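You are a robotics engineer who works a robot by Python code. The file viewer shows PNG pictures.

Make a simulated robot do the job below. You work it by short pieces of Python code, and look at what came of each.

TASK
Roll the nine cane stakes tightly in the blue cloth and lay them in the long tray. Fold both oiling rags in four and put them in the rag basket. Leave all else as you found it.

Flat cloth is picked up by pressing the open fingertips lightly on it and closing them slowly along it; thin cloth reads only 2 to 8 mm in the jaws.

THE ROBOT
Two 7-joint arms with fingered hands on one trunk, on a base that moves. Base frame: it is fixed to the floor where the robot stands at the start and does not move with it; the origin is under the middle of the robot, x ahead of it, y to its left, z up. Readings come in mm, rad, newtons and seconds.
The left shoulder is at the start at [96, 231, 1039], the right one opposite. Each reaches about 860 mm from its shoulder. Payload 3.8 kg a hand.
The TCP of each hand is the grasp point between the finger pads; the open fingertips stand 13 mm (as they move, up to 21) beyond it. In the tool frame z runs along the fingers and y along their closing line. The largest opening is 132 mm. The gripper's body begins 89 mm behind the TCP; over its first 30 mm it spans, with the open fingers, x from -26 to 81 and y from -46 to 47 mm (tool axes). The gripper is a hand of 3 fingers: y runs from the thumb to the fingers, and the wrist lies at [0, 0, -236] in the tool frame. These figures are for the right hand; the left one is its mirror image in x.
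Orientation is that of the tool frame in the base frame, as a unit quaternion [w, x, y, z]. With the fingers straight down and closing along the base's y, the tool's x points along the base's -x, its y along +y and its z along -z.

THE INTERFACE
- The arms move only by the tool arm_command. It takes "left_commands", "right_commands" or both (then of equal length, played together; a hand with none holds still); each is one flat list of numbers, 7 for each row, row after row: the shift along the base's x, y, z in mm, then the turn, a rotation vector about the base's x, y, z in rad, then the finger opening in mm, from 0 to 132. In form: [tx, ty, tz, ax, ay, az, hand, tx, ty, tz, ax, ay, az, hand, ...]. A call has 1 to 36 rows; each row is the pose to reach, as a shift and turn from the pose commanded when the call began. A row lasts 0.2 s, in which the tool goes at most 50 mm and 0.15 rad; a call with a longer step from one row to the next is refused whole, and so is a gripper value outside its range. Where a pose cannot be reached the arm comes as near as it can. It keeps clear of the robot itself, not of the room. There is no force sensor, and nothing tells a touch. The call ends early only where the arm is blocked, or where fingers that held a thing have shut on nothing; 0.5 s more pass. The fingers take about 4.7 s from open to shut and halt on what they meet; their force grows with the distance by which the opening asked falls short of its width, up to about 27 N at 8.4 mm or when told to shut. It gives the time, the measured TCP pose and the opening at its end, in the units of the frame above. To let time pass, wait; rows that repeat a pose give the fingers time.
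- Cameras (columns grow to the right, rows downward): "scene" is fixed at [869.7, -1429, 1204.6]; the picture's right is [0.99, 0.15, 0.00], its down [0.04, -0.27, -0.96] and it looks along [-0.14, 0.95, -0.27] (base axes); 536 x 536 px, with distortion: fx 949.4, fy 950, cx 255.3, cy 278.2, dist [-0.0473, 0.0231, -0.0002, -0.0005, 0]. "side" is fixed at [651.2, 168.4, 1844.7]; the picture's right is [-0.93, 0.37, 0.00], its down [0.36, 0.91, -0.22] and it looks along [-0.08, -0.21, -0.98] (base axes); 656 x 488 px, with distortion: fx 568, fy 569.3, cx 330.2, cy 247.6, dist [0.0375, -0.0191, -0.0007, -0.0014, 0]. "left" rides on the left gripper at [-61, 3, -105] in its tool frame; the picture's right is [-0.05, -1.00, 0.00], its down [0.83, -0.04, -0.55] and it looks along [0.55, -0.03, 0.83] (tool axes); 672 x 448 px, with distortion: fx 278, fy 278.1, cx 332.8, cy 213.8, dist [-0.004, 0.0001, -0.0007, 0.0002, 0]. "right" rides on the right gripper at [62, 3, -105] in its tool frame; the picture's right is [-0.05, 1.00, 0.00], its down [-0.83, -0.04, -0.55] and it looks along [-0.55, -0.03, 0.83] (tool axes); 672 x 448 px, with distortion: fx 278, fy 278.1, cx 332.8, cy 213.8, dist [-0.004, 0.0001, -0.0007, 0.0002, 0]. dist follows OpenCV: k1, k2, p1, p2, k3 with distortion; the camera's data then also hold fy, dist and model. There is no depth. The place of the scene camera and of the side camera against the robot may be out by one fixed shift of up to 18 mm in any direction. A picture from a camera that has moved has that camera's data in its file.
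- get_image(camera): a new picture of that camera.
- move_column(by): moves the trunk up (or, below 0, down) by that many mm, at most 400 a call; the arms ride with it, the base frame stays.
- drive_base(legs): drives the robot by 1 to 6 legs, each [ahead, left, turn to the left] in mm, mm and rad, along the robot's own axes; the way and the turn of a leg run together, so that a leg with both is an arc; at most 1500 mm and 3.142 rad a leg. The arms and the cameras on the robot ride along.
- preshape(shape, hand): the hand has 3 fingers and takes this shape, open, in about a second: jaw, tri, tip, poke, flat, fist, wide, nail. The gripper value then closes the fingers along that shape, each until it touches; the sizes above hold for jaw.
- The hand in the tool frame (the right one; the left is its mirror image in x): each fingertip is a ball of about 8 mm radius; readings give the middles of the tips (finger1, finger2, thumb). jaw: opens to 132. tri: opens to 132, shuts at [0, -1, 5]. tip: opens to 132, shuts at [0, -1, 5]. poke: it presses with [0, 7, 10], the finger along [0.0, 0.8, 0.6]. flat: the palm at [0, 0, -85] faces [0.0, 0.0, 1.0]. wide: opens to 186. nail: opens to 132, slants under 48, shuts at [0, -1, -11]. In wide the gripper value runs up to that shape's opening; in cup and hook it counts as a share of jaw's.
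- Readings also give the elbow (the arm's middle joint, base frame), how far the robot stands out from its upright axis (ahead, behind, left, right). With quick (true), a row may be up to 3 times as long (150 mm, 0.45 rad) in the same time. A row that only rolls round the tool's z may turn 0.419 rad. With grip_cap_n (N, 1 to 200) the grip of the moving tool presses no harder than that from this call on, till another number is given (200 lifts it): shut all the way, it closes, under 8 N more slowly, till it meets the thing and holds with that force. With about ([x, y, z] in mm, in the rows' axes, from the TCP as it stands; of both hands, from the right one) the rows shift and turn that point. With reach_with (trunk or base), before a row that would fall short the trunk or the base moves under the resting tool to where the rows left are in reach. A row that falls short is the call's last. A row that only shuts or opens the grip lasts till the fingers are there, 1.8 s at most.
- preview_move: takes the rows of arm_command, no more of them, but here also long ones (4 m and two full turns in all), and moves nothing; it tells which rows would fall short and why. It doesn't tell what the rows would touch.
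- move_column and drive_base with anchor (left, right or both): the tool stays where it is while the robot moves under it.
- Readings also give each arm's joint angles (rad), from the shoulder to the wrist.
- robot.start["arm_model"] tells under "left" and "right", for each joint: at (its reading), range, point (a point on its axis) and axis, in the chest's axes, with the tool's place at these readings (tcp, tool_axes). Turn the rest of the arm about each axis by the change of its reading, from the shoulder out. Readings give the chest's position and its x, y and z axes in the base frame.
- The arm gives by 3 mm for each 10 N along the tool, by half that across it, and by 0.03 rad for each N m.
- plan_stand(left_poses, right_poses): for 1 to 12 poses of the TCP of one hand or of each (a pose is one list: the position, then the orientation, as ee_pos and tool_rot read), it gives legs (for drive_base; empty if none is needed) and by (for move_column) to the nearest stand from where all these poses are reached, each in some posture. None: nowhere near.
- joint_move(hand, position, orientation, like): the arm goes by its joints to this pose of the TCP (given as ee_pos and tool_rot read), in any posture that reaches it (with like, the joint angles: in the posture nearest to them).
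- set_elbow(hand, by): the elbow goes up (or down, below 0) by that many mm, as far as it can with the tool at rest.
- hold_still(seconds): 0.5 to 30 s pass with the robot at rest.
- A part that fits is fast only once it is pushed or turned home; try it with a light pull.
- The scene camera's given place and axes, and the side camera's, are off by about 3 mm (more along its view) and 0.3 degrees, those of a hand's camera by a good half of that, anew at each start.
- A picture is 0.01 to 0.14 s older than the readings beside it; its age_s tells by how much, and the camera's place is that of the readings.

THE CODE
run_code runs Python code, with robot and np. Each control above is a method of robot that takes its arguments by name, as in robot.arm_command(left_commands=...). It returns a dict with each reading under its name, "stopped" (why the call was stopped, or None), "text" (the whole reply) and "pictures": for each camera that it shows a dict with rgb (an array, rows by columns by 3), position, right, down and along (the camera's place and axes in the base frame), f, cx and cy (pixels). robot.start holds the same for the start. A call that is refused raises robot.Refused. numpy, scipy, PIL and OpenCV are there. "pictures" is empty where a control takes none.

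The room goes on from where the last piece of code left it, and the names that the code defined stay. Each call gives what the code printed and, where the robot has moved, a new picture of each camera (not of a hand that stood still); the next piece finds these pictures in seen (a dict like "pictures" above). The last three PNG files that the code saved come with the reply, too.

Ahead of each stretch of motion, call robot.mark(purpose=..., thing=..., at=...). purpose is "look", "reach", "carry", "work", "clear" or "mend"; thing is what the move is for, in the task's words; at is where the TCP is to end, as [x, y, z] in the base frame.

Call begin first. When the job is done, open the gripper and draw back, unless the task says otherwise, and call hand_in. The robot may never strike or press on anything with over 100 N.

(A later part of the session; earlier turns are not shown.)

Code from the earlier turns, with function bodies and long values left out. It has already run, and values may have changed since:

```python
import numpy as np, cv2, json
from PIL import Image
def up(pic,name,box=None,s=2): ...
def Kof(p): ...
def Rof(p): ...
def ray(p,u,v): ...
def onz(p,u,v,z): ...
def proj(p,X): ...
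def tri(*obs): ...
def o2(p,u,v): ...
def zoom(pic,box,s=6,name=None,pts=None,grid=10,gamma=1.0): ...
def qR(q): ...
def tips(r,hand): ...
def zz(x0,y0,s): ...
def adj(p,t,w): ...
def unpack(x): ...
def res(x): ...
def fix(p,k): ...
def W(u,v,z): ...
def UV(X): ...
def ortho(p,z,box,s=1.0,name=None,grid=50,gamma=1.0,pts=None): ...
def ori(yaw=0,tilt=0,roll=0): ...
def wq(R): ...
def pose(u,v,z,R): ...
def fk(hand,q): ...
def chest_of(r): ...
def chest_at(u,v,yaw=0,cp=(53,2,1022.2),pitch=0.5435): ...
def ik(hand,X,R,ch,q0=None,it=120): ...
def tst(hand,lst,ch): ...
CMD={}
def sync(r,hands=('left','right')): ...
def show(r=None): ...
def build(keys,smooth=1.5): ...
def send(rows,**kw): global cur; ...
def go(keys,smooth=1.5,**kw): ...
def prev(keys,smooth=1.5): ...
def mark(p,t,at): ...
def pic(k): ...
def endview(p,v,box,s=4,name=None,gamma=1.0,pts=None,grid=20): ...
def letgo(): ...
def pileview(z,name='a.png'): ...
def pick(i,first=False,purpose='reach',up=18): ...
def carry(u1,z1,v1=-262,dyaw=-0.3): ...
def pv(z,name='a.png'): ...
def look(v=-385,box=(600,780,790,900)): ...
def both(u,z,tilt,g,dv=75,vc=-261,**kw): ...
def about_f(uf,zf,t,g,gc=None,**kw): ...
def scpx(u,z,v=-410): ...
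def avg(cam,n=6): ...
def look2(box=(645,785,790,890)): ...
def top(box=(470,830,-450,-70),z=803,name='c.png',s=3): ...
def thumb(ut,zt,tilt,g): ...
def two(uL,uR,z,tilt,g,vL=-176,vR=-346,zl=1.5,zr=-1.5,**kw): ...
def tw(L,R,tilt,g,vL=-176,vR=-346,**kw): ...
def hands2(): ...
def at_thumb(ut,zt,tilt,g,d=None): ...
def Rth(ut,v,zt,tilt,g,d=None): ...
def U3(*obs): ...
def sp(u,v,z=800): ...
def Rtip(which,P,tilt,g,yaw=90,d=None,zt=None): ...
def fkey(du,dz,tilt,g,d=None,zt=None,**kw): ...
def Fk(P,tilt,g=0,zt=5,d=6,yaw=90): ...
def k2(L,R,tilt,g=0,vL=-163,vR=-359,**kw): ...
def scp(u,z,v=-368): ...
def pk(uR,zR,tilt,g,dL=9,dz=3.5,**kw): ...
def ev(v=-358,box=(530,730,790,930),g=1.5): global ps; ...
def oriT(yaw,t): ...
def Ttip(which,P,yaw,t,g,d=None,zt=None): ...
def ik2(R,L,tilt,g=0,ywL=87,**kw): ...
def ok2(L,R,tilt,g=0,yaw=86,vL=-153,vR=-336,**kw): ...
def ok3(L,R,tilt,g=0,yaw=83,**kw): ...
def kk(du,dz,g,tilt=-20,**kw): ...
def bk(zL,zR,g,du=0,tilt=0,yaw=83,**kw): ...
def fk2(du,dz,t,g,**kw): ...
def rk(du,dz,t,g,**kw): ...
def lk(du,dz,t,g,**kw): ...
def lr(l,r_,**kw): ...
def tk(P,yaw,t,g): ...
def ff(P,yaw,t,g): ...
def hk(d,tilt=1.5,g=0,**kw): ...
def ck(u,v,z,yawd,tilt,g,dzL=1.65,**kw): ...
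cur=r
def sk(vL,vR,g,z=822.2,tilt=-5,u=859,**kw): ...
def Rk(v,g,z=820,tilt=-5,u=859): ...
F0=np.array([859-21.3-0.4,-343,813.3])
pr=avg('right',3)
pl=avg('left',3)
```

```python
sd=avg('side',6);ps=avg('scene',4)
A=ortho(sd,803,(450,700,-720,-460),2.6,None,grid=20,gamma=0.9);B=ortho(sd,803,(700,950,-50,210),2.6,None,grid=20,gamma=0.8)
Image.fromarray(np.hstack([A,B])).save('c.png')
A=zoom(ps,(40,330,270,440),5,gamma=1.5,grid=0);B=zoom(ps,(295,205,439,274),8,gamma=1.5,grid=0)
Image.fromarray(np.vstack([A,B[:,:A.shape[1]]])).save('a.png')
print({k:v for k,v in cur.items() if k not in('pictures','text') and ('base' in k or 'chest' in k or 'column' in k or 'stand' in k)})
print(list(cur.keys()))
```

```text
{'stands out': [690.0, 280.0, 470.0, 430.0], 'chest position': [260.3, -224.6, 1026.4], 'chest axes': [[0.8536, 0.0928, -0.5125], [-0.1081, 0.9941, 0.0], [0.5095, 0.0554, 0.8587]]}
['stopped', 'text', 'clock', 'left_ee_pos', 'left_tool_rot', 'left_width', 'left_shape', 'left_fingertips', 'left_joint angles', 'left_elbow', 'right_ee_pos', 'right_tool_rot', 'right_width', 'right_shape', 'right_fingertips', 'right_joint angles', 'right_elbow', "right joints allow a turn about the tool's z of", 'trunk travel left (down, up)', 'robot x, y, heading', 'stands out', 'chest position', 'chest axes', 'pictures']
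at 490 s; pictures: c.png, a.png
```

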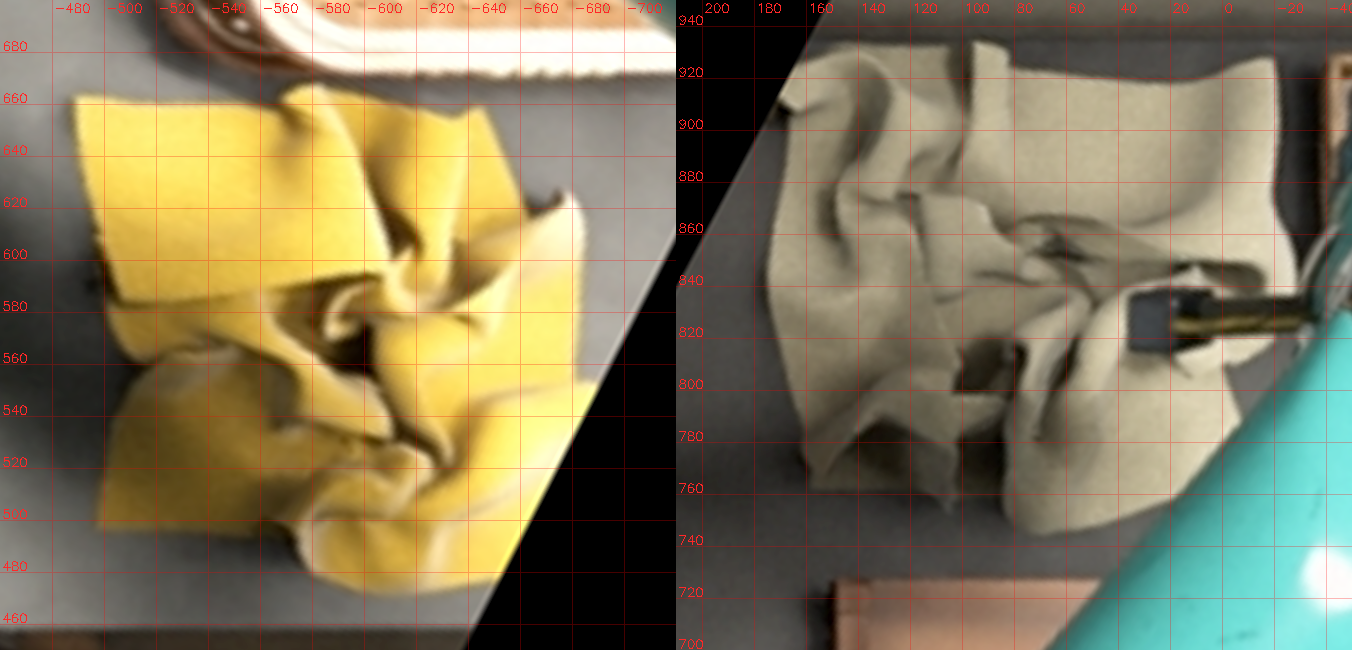

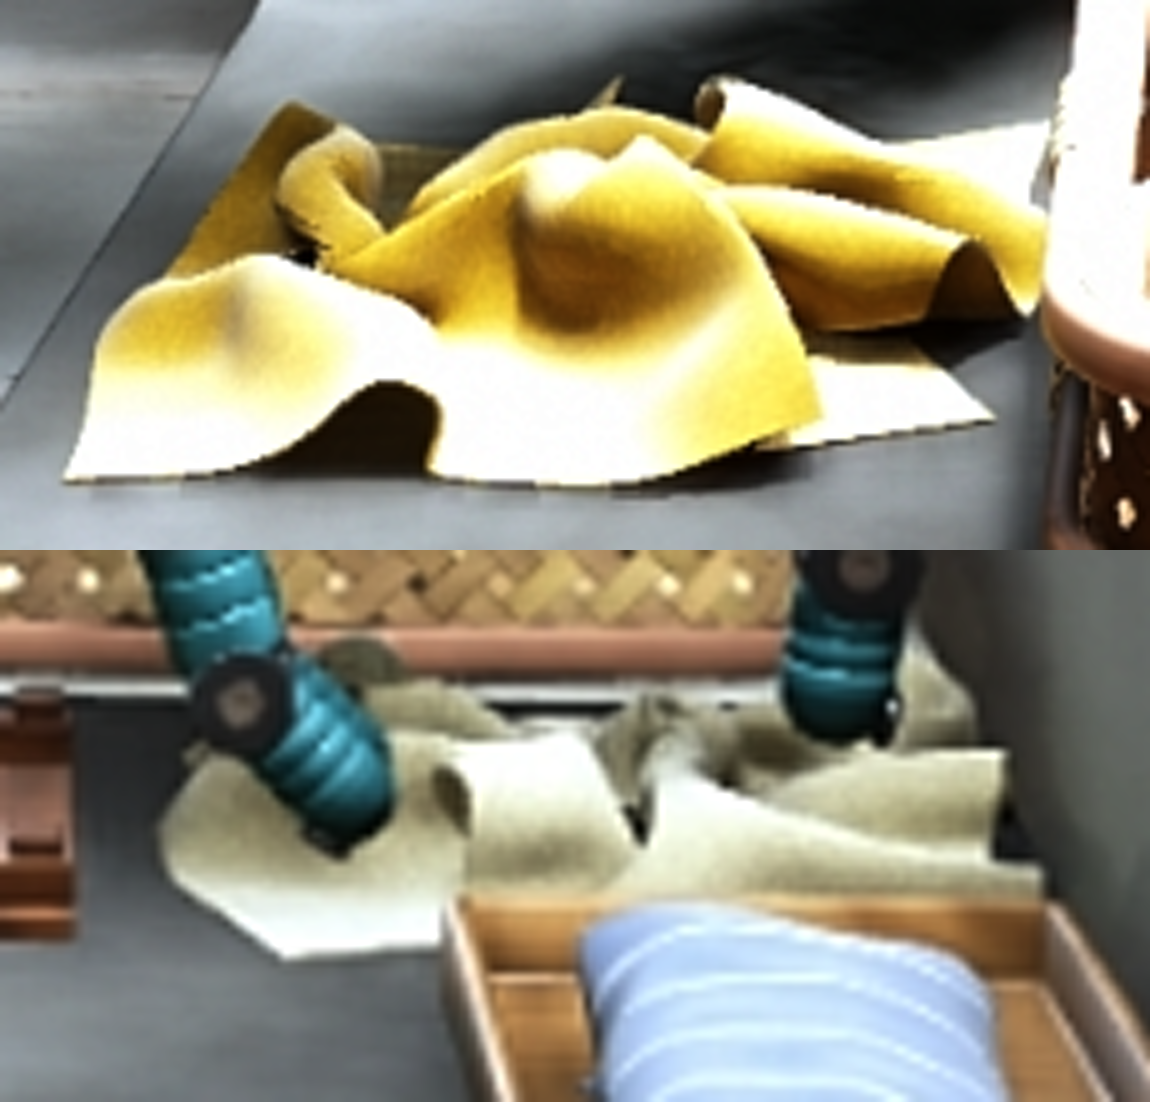

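```python
print(cur['robot x, y, heading'],UV(np.array([*cur['robot x, y, heading'][:2],0])).round(1))
mark('reach','oiling rag (grey-green)',(785,70,870))
r=robot.drive_base(legs=[[0,180,0]]);cur=r;sync(r);print(r['stopped'],r['robot x, y, heading'],UV(np.array([*r['robot x, y, heading'][:2],0])).round(1))
keys=[dict(L=((788,140,885),ori(0,0),24),R=((790,2,885),ori(0,0),24),w=0.14)]
rr=robot.preview_move(**{hd+'_commands':[round(float(x),4) for x in A.ravel()] for hd,A in build(keys,2).items()});print(rr['text'][:400])
```

```text
[209.0, -231.2, 0.106] [ 183.2 -252.1    0. ]
None [188.2, -57.0, 0.107] [181.1 -76.7   0. ]
every row is in reach
left fingertips at the last pose, as now bent (base frame): [[778.0, 253.0, 879.0], [754.0, 249.0, 879.0], [772.0, 195.0, 881.0]]
right fingertips at the last pose, as now bent (base frame): [[769.0, 123.0, 880.0], [793.0, 126.0, 880.0], [789.0, 48.0, 881.0]]
at 492 s; pictures: scene, right, left, side
```

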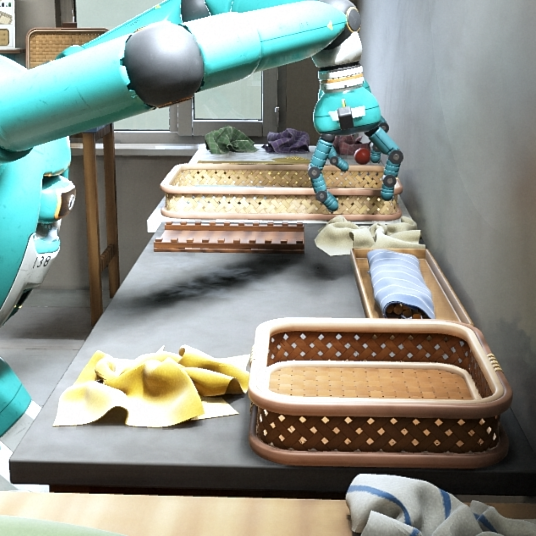

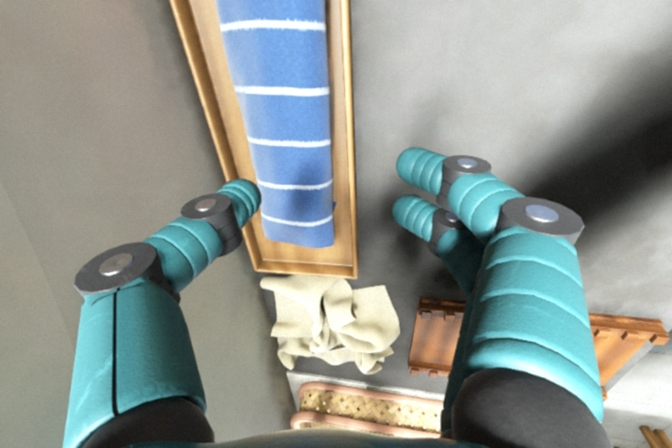

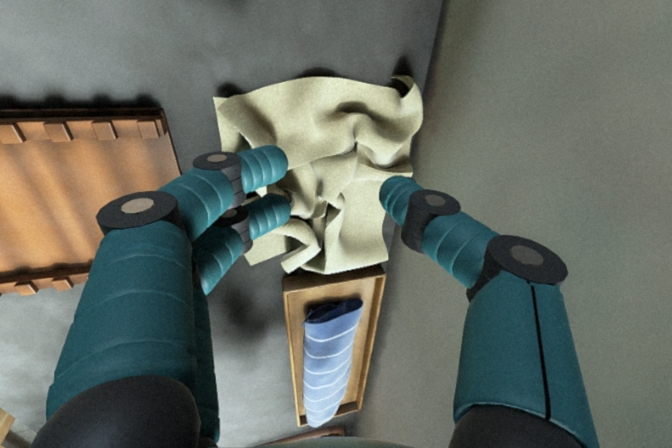

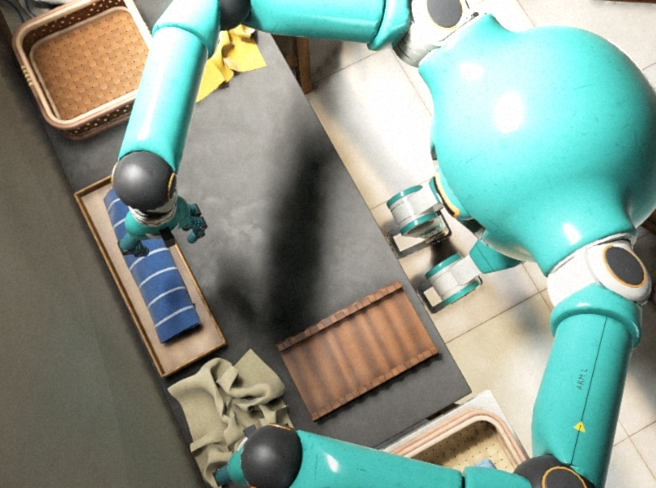

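```python
pl0=avg('left',4);pr0=avg('right',3)
r=go(keys,smooth=2);show()
pl=avg('left',4);pr=avg('right',4)
A=zoom(pl0,(190,60,440,290),2.6,gamma=0.9,grid=20)
Image.fromarray(A).save('a.png')
Image.fromarray(np.hstack([zoom(pl,(140,0,560,448),1.6,gamma=0.8,grid=20),zoom(pr,(110,0,530,448),1.6,gamma=1.2,grid=20)])).save('b.png')
```

```text
left uvz [787.7 141.1 884.5] w 24.8 zax [-0. -0. -1.] yax [ 0.  1. -0.] tips [[-12.3, 20.5, 5.6], [11.9, 19.7, 4.4], [-0.7, -20.7, 3.3]] q [ 2.37  1.12 -1.75  1.39 -1.19  1.46 -0.86] elb [ 545.  314. 1143.]
right uvz [789.9   2.8 885.2] w 23.0 zax [-0. -0. -1.] yax [ 0.  1. -0.] tips [[12.5, 19.6, 5.1], [-12.5, 19.6, 4.6], [0.1, -19.9, 3.9]] q [ 2.33  0.3  -1.43  0.71  1.79 -1.64 -0.65] elb [ 585. -214. 1095.]
t 495.5 stopped None
at 495 s; pictures: scene, right, left, side, a.png, b.png
```

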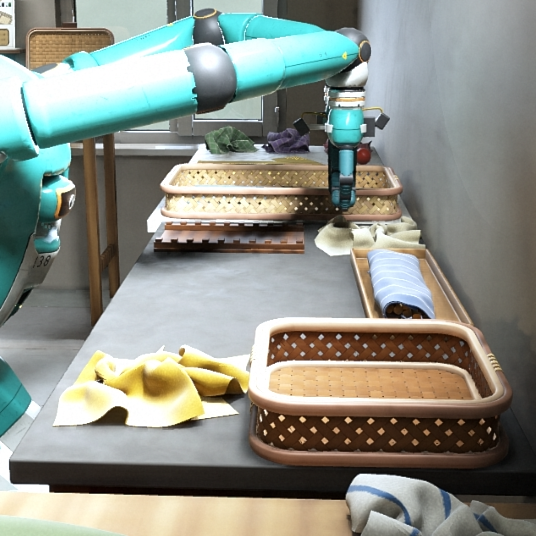

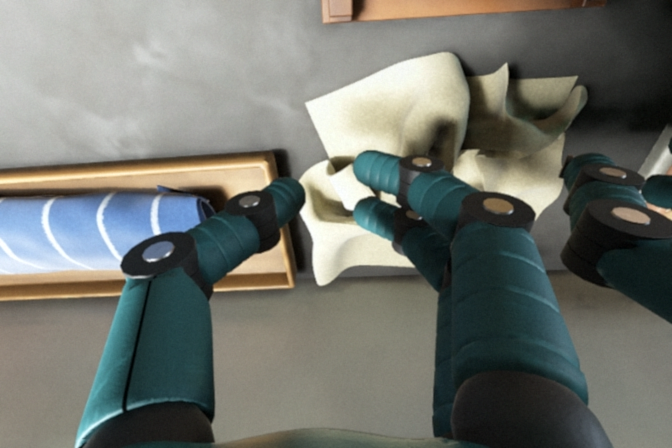

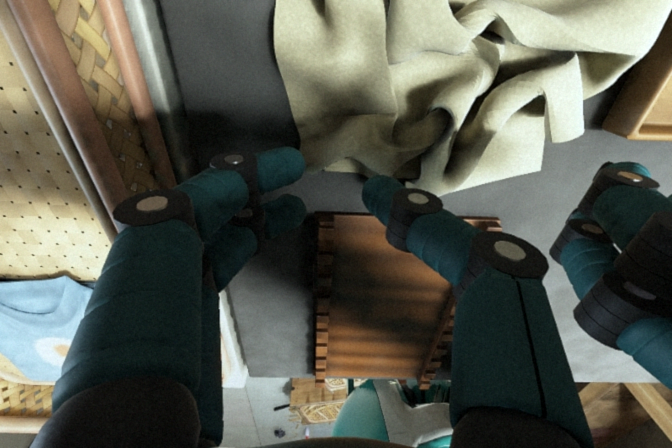

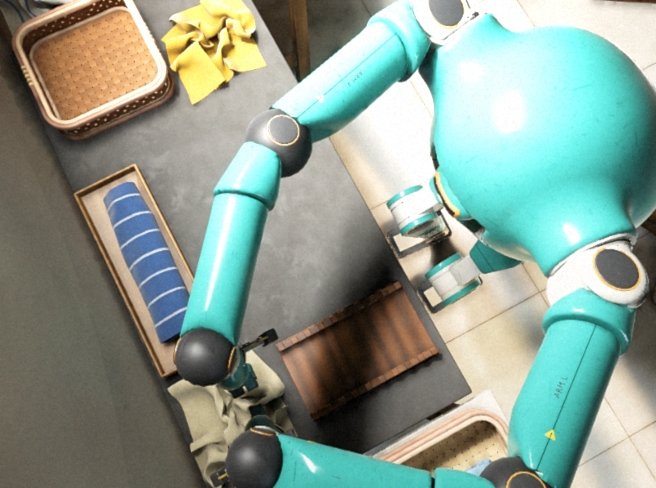

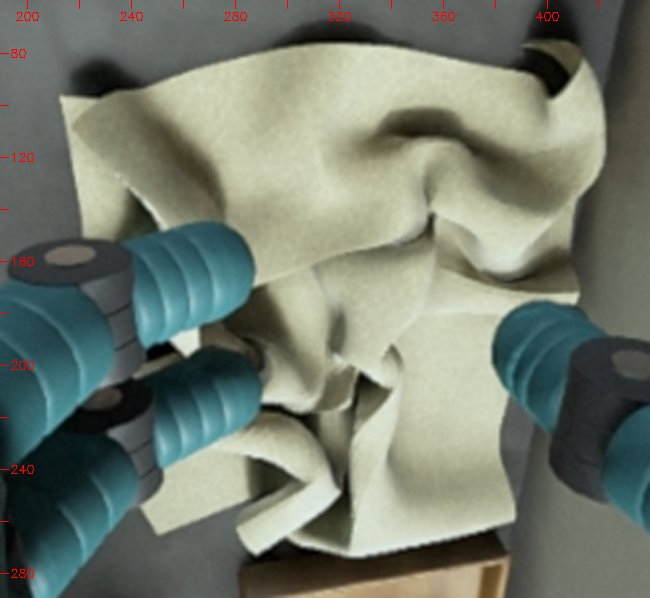

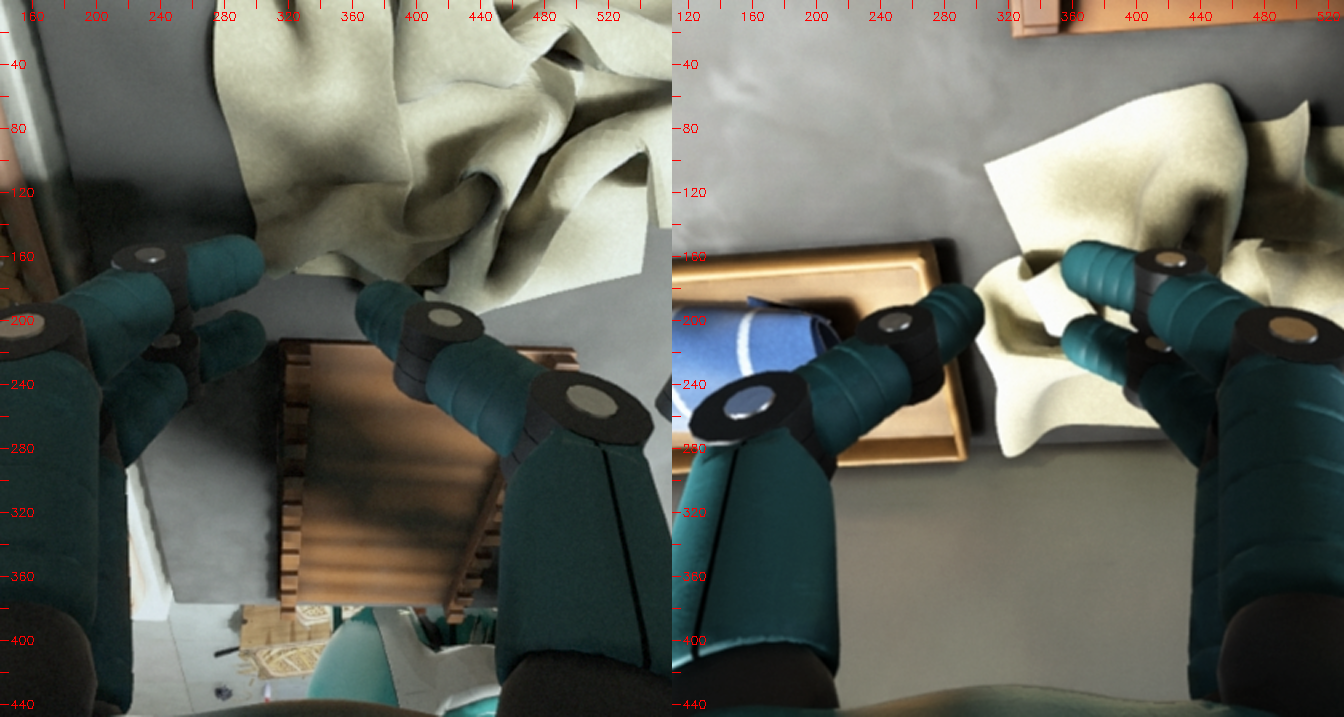

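```python
A=zoom(pr,(450,40,620,190),5,gamma=0.6,grid=10);B=zoom(pl,(280,70,450,220),5,gamma=0.6,grid=10)
Image.fromarray(np.hstack([A,B])).save('b.png')
A=ortho(pr,801,(735,850,-40,190),5,None,grid=10,gamma=0.8);B=ortho(pl0,801,(735,850,-40,190),5,None,grid=10,gamma=0.8)
Image.fromarray(np.vstack([A,B])).save('c.png')
Image.fromarray(zoom(pl0,(200,80,300,190),8,gamma=0.8,grid=10)).save('a.png')
```

```text
at 495 s; pictures: b.png, c.png, a.png
```

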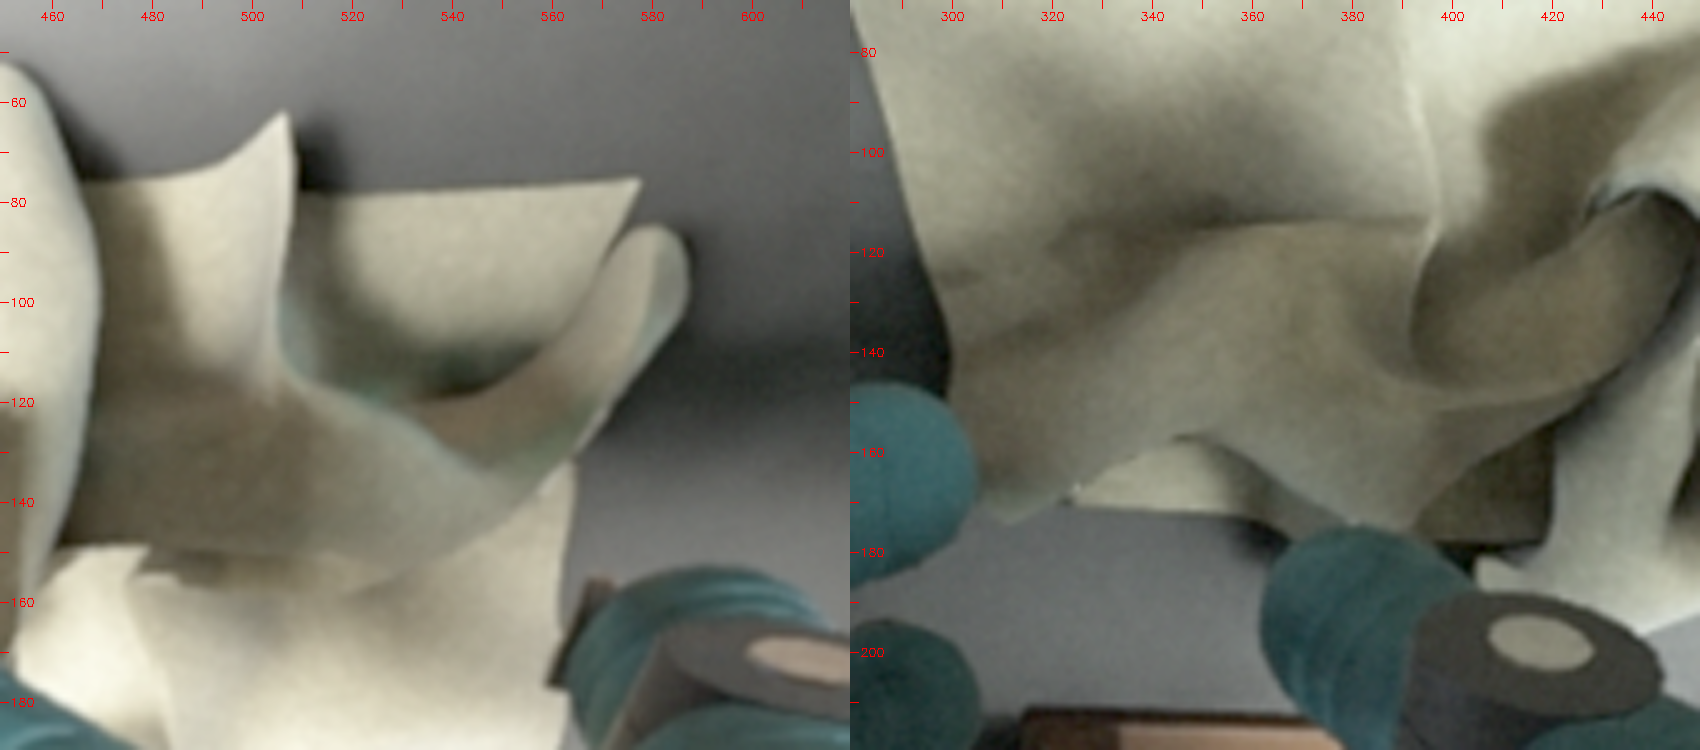

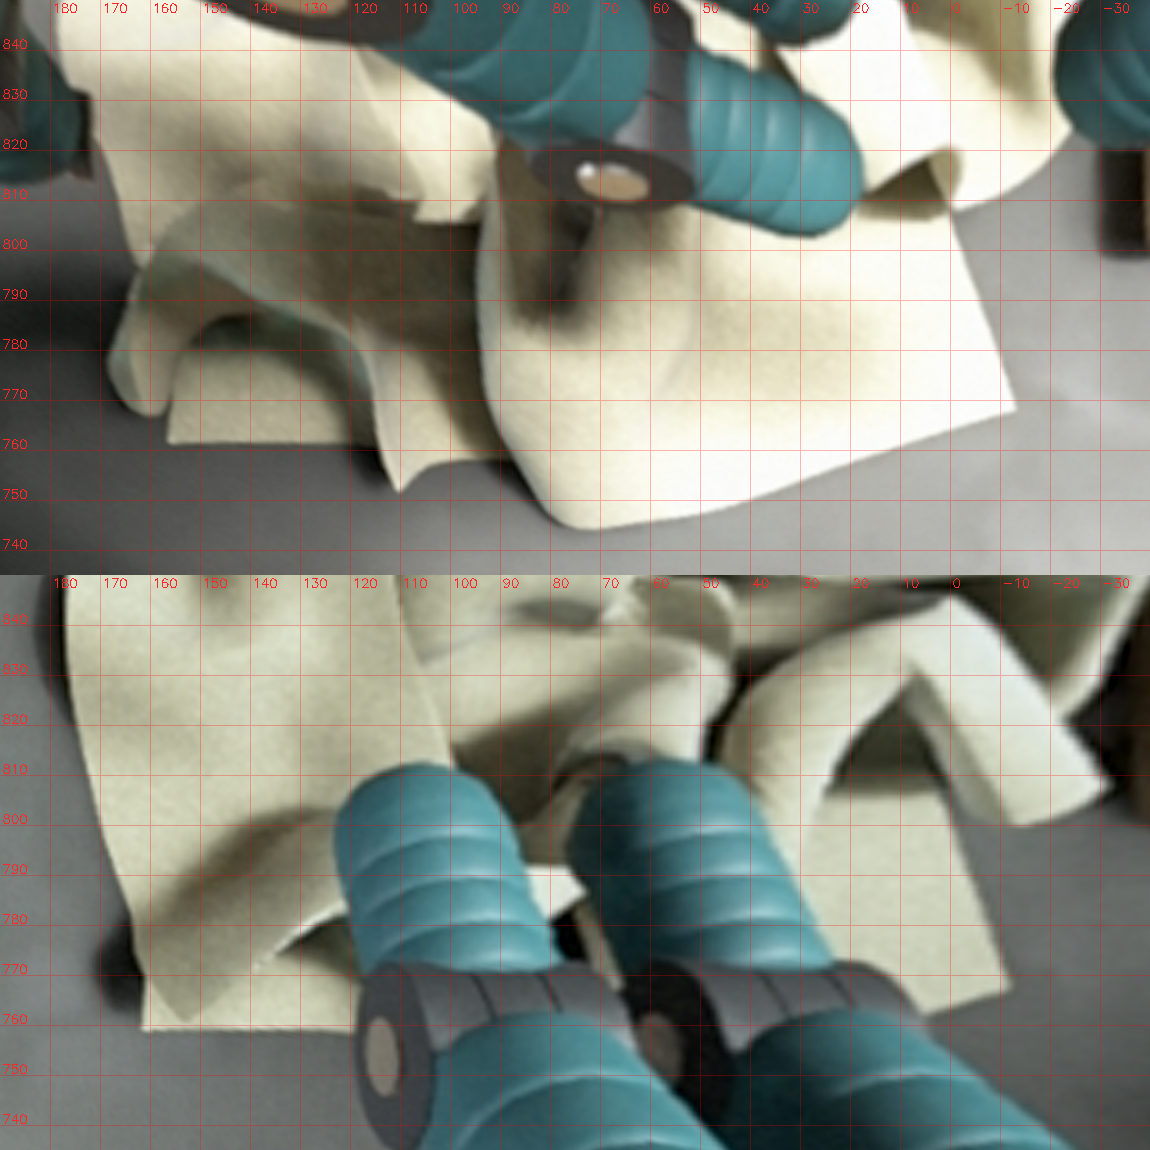

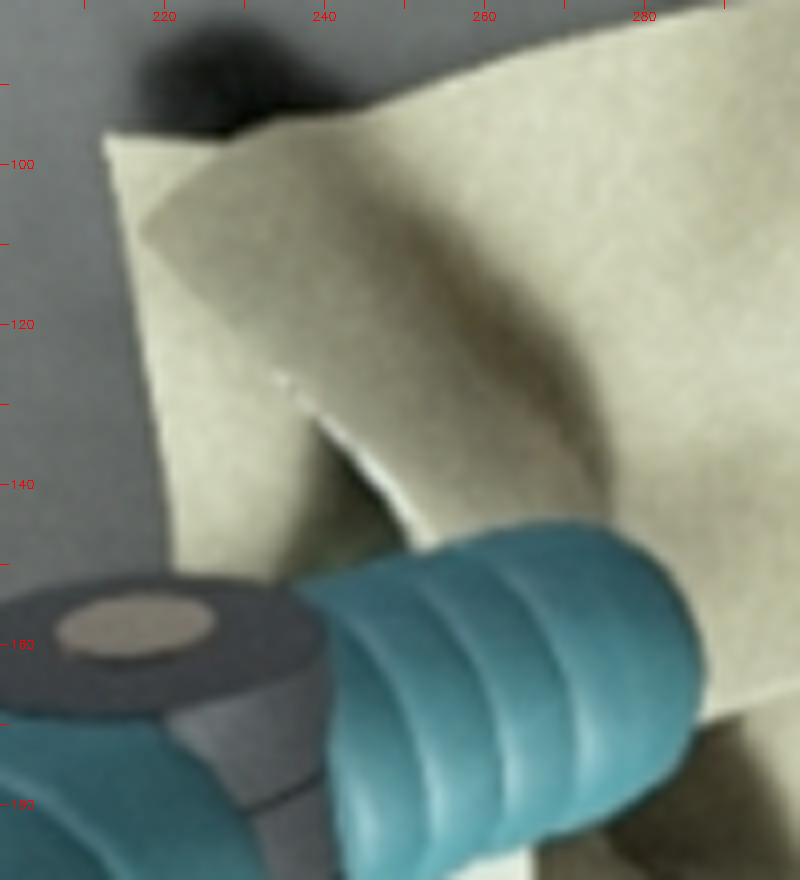

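```python
def dvec(yaw): return np.array([-np.sin(np.radians(yaw)),np.cos(np.radians(yaw)),0])
PT=np.array([783.2,-1.5,804.5]);yR=18;dR=dvec(yR)
mark('reach','oiling rag (grey-green)',(770,85,812))
r=go([dict(L=ff((751,153,832),0,-12,20),R=tk(PT+[0,0,28],yR,4.5,18),n=3),
      dict(L=ff((754,153,809),0,-12,20),R=tk(PT,yR,4.5,18),n=3.5)],smooth=1.2,grip_cap_n=16)
mark('work','oiling rag (grey-green)',(755,100,812))
r=go([dict(L=ff((752,174,809),0,-12,20),R=Ttip('t',PT+dR*21,yR,3,0,d=6.5),n=4.5),
      dict(L=ff((738,194,809),0,-12,20),n=3),dict(L=ff((742,194,835),0,-6,20),n=2)],smooth=0.8)
show()
pl=avg('left',4);pr=avg('right',4)
Image.fromarray(np.hstack([zoom(pl,(140,0,560,448),1.6,gamma=0.7,grid=20),zoom(pr,(110,0,530,448),1.6,gamma=1.2,grid=20)])).save('b.png')
ortho(pl,801,(710,830,90,230),6,'c.png',grid=10,gamma=0.6)
```

```text
left uvz [742.3 176.8 842.3] w 20.9 zax [-0.   -0.1  -0.99] yax [ 0.    0.99 -0.1 ] tips [[-12.2, 17.9, 5.6], [11.2, 18.4, 5.1], [-0.3, -18.8, 4.3]] q [ 2.28  1.34 -1.74  1.64 -1.2   1.31 -0.86] elb [ 505.  376. 1125.]
right uvz [774.3  25.5 810.2] w 0.0 zax [-0.02  0.05 -1.  ] yax [-0.31  0.95  0.05] tips [[12.3, -0.2, 5.3], [-10.8, 2.8, 5.7], [1.1, -1.6, 3.9]] q [ 2.21  0.29 -1.45  0.82  1.76 -1.49 -0.89] elb [ 593. -219. 1056.]
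t 500.1 stopped None
at 500 s; pictures: scene, right, left, side, b.png, c.png
```

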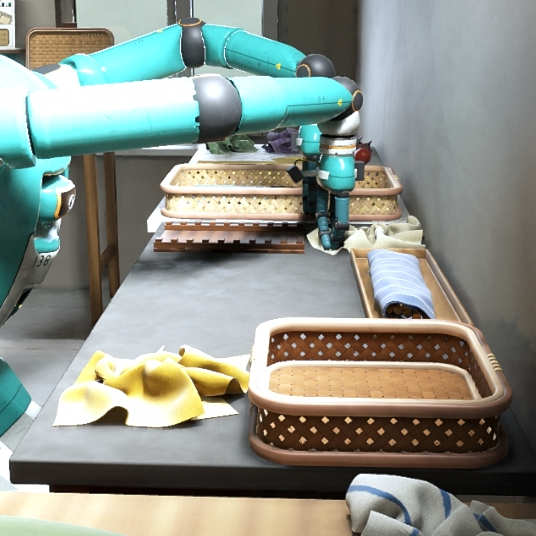

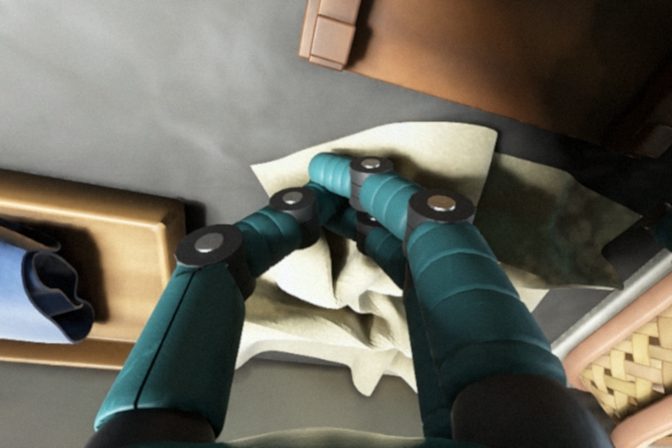

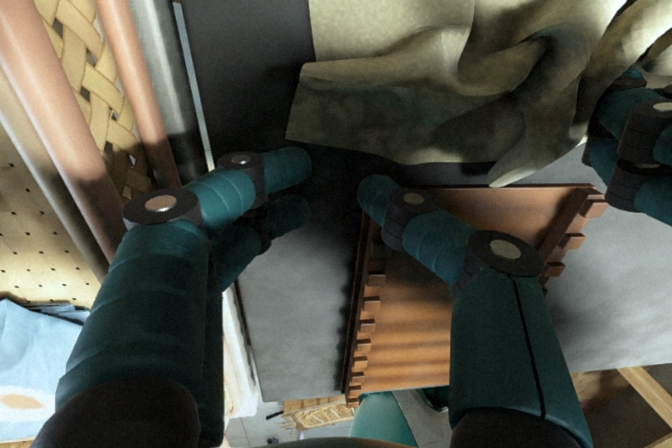

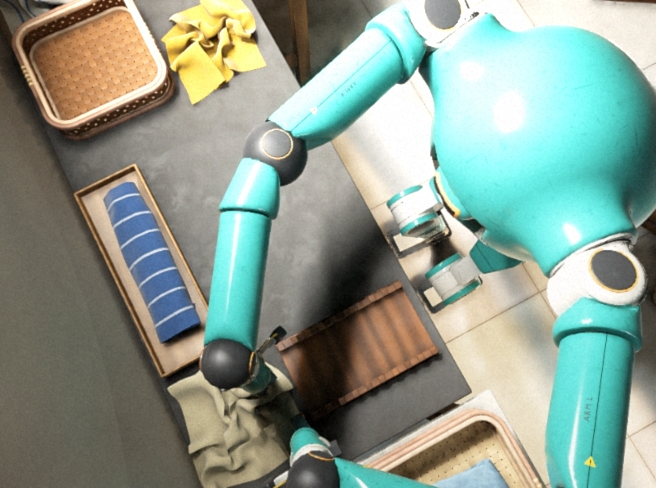

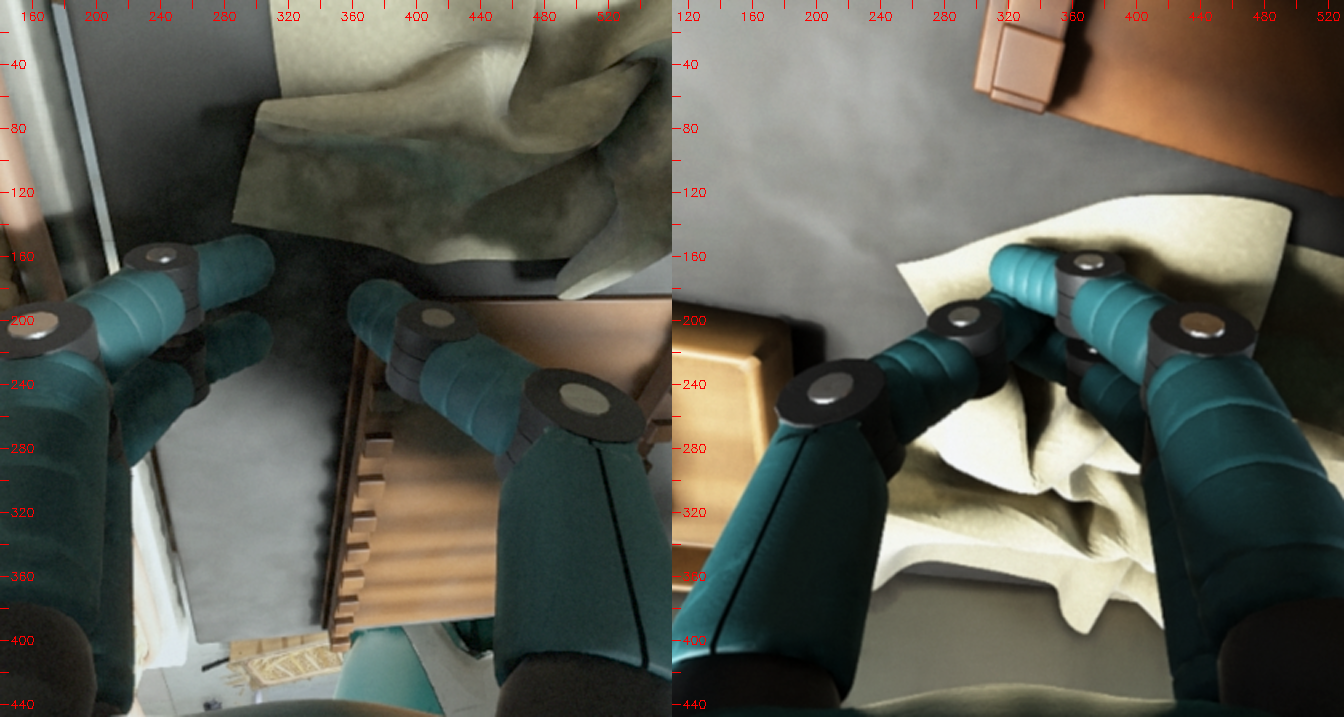

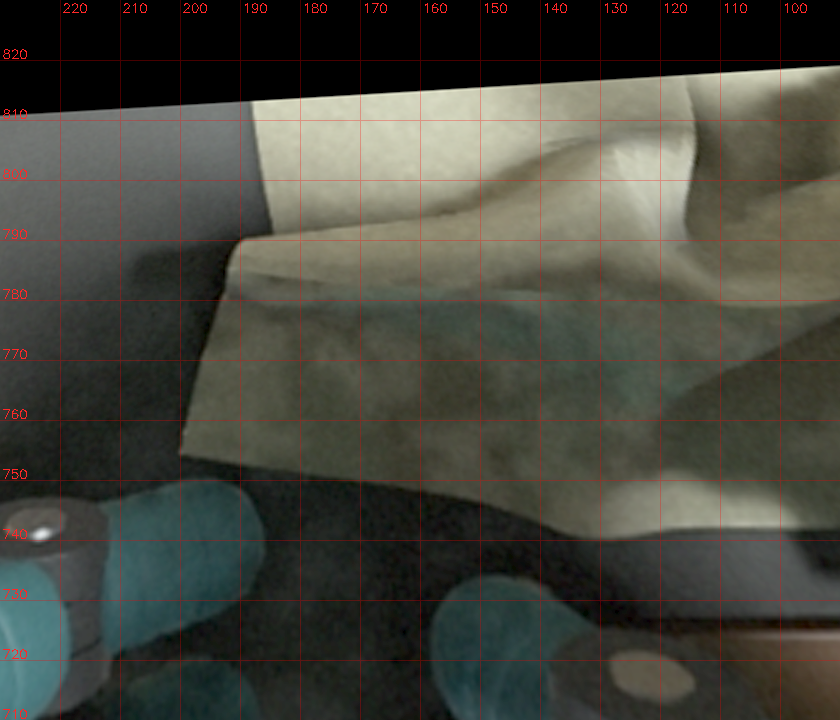

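```python
for hd in('left','right'): print(hd,[UV(x).round(1) for x in tips(cur,hd)])
print(UV(onz(pr,251,164,801)).round(1),UV(onz(pr,272,203,801)).round(1),UV(onz(pr,340,135,801)).round(1))
Image.fromarray(zoom(pr,(230,110,430,280),5,gamma=1.0,grid=10)).save('b.png')
ps=avg('scene',4);endview(ps,0,(730,850,785,860),8,'a.png',grid=10,gamma=1.0)
ortho(pr,801,(735,830,-40,90),6,'c.png',grid=10,gamma=1.3);None
```

```text
left [array([754.5, 194.1, 834.9]), array([731.1, 194.6, 835.4]), array([742.6, 157.7, 839.9])]
right [array([762.5,  21.8, 804.9]), array([783.6,  31.7, 804.6]), array([773.7,  23.8, 806.2])]
[771.3 -10.4 801. ] [789.1   1.3 801. ] [749.5  24.  801. ]
at 500 s; pictures: b.png, a.png, c.png
```

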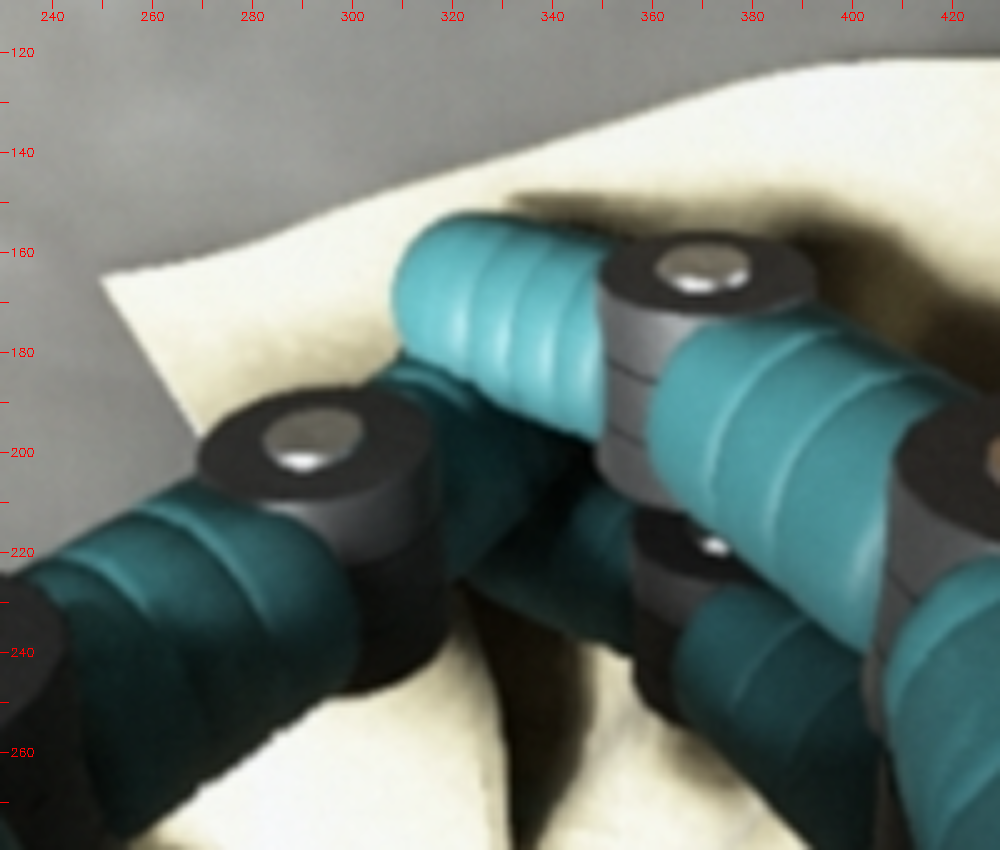

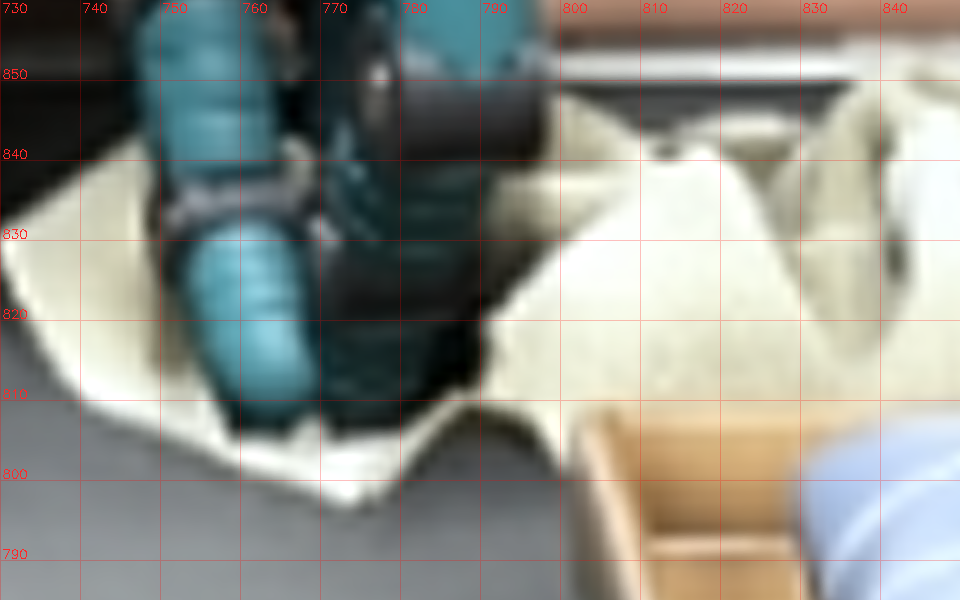

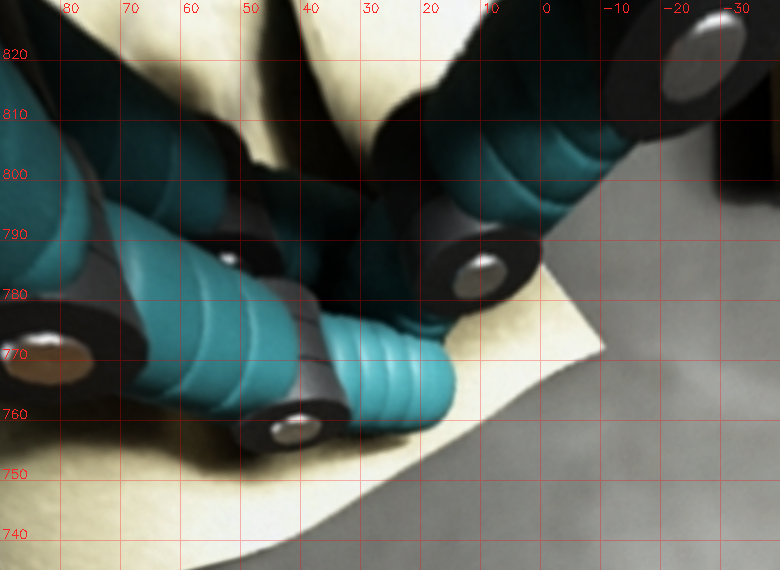

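```python
mark('mend','oiling rag (grey-green)',(770,100,830))
r=go([dict(R=(tuple(UV(CMD['right'][0])+[0,0,7]),None,6),L=ff((765,194,833),-9,0,26),n=1.5),dict(L=ff((769,192,826),-9,1.5,30),R=tk((784,2,824),22,2,30),n=4.5)],smooth=0.8)
show()
pl=avg('left',4);pr=avg('right',4)
A=ortho(pl,801,(725,815,110,220),6,None,grid=10,gamma=0.55);B=ortho(pr,801,(725,815,-35,75),6,None,grid=10,gamma=1.4)
Image.fromarray(np.hstack([A,B])).save('c.png')
ps=avg('scene',4);endview(ps,0,(730,850,785,860),8,'a.png',grid=10,gamma=1.0);None
```

```text
left uvz [765.2 169.2 830.4] w 29.2 zax [ 0.    0.03 -1.  ] yax [0.15 0.99 0.03] tips [[-12.3, 22.9, 4.8], [11.8, 23.5, 5.2], [-0.4, -24.6, 3.8]] q [ 2.31  1.2  -1.8   1.55 -1.27  1.35 -0.97] elb [ 532.  341. 1127.]
right uvz [775.1  24.5 829.2] w 28.4 zax [-0.01  0.03 -1.  ] yax [-0.37  0.93  0.03] tips [[12.1, 23.3, 4.8], [-12.2, 22.3, 5.7], [-0.5, -24.3, 4.4]] q [ 2.24  0.29 -1.44  0.8   1.76 -1.54 -0.96] elb [ 591. -216. 1065.]
t 501.9 stopped None
at 502 s; pictures: scene, right, left, side, c.png, a.png
```

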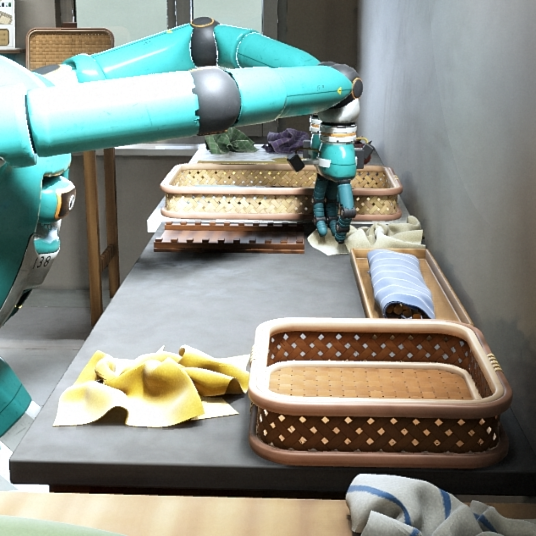

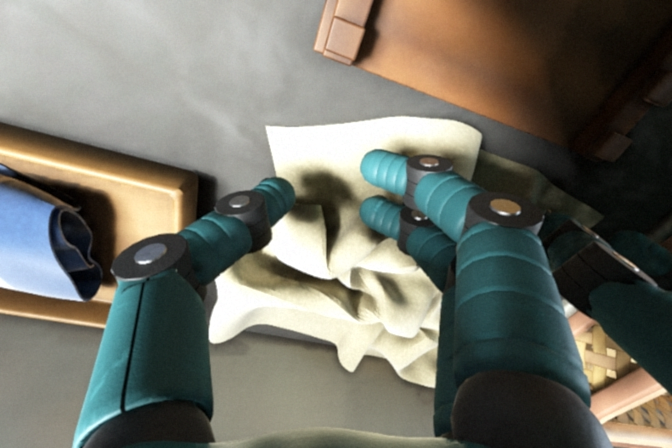

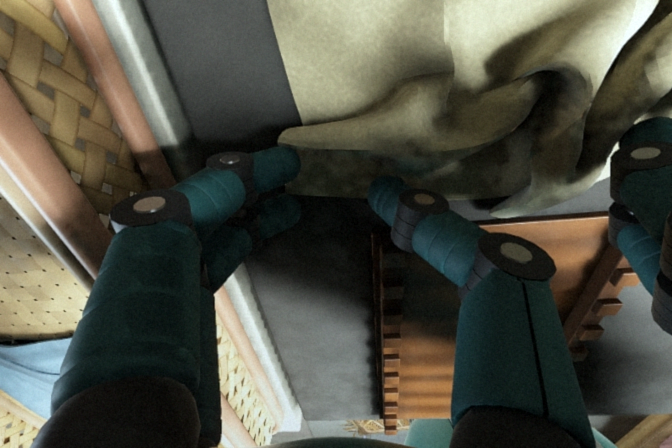

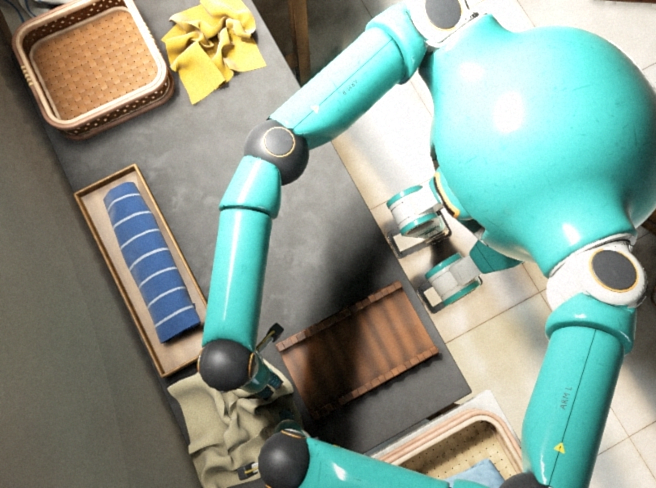

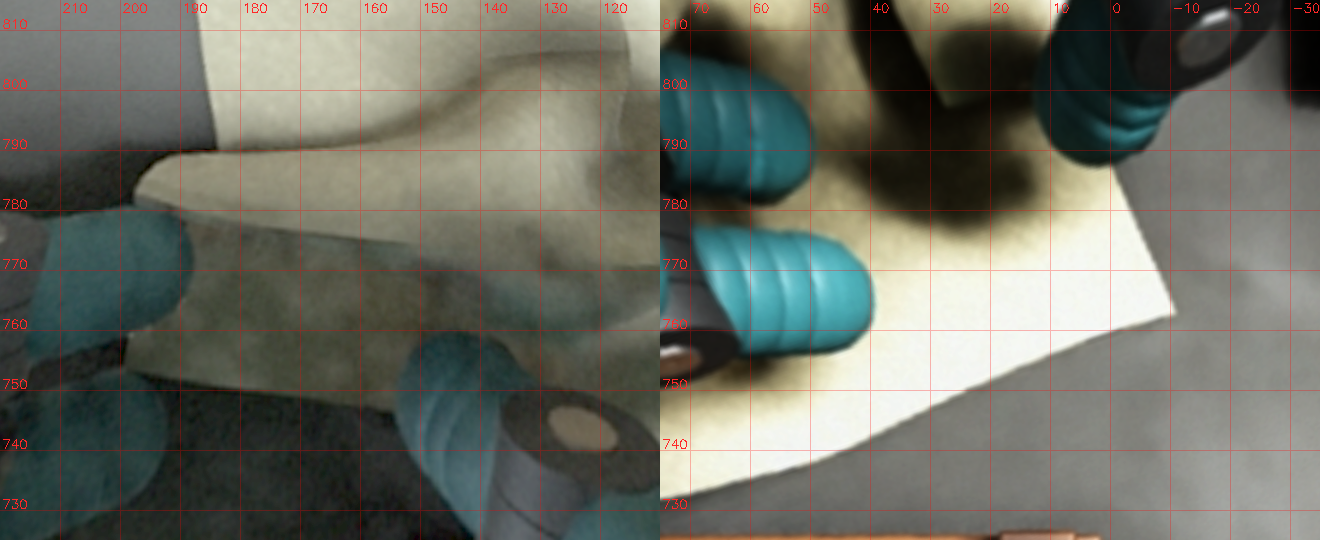

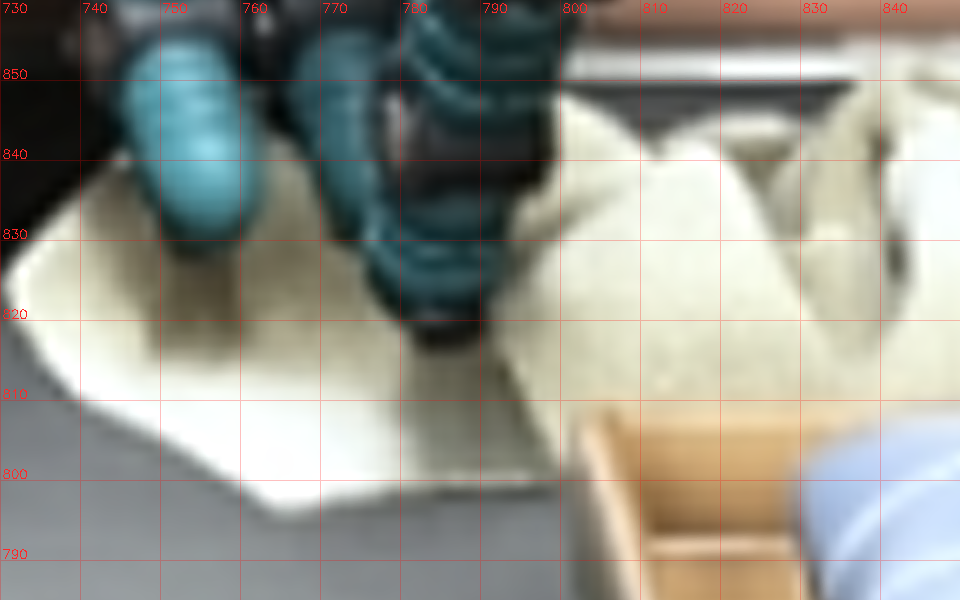

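```python
def pinch_pose(C,yaw,g,z,t=None):
    """C=(u,v) middle between the tips; tips' centres at z"""
    sp=(g+17.5) if g>0 else 13.
    t=np.degrees(np.arcsin(min(0.09,1.4/sp))) if t is None else t
    return ((C[0],C[1],z+4.6),oriT(yaw,t),g)
yR=22;yL=-11;dR=dvec(yR);dL=dvec(yL)
CR_=np.array([775.1,3.5,0])+dR*23.75;CL_=np.array([768.2,186.9,0])-dL*23.75;print(CR_,CL_)
mark('mend','oiling rag (grey-green)',(765,95,810))
r=go([dict(L=pinch_pose(CL_,yL,30,818),R=pinch_pose(CR_,yR,30,814),n=1.5),dict(L=pinch_pose(CL_,yL,30,808.3),R=pinch_pose(CR_,yR,30,803.8),n=2.5)],smooth=0.6)
r=go([dict(L=pinch_pose(CL_,yL,10,808.3),R=pinch_pose(CR_+dR*1,yR,10,803.8),n=5),dict(L=pinch_pose(CL_,yL,0,809),R=pinch_pose(CR_+dR*2,yR,0,804.5),n=3)],smooth=0.3)
show()
pl=avg('left',4);pr=avg('right',4)
Image.fromarray(np.hstack([zoom(pl,(200,60,480,300),2.4,gamma=0.55,grid=0),zoom(pr,(190,60,470,300),2.4,gamma=1.1,grid=0)])).save('b.png')
```

```text
[766.20309341  25.52061655   0.        ] [763.66828636 163.58635439   0.        ]
left uvz [763.4 164.3 813.8] w 7.2 zax [ 0.01  0.09 -1.  ] yax [0.19 0.98 0.09] tips [[-11.9, 8.3, 3.6], [11.7, 8.0, 4.1], [-0.2, -5.5, 0.8]] q [ 2.29  1.17 -1.82  1.58 -1.33  1.34 -0.94] elb [ 539.  332. 1123.]
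right uvz [765.2  29.  809.5] w 2.9 zax [-0.03  0.08 -1.  ] yax [-0.37  0.93  0.08] tips [[12.2, 3.7, 1.6], [-12.0, 4.2, 2.7], [0.8, -2.3, 0.0]] q [ 2.2   0.33 -1.45  0.9   1.78 -1.47 -0.92] elb [ 596. -231. 1056.]
t 505.5 stopped None
at 505 s; pictures: scene, right, left, side, b.png
```

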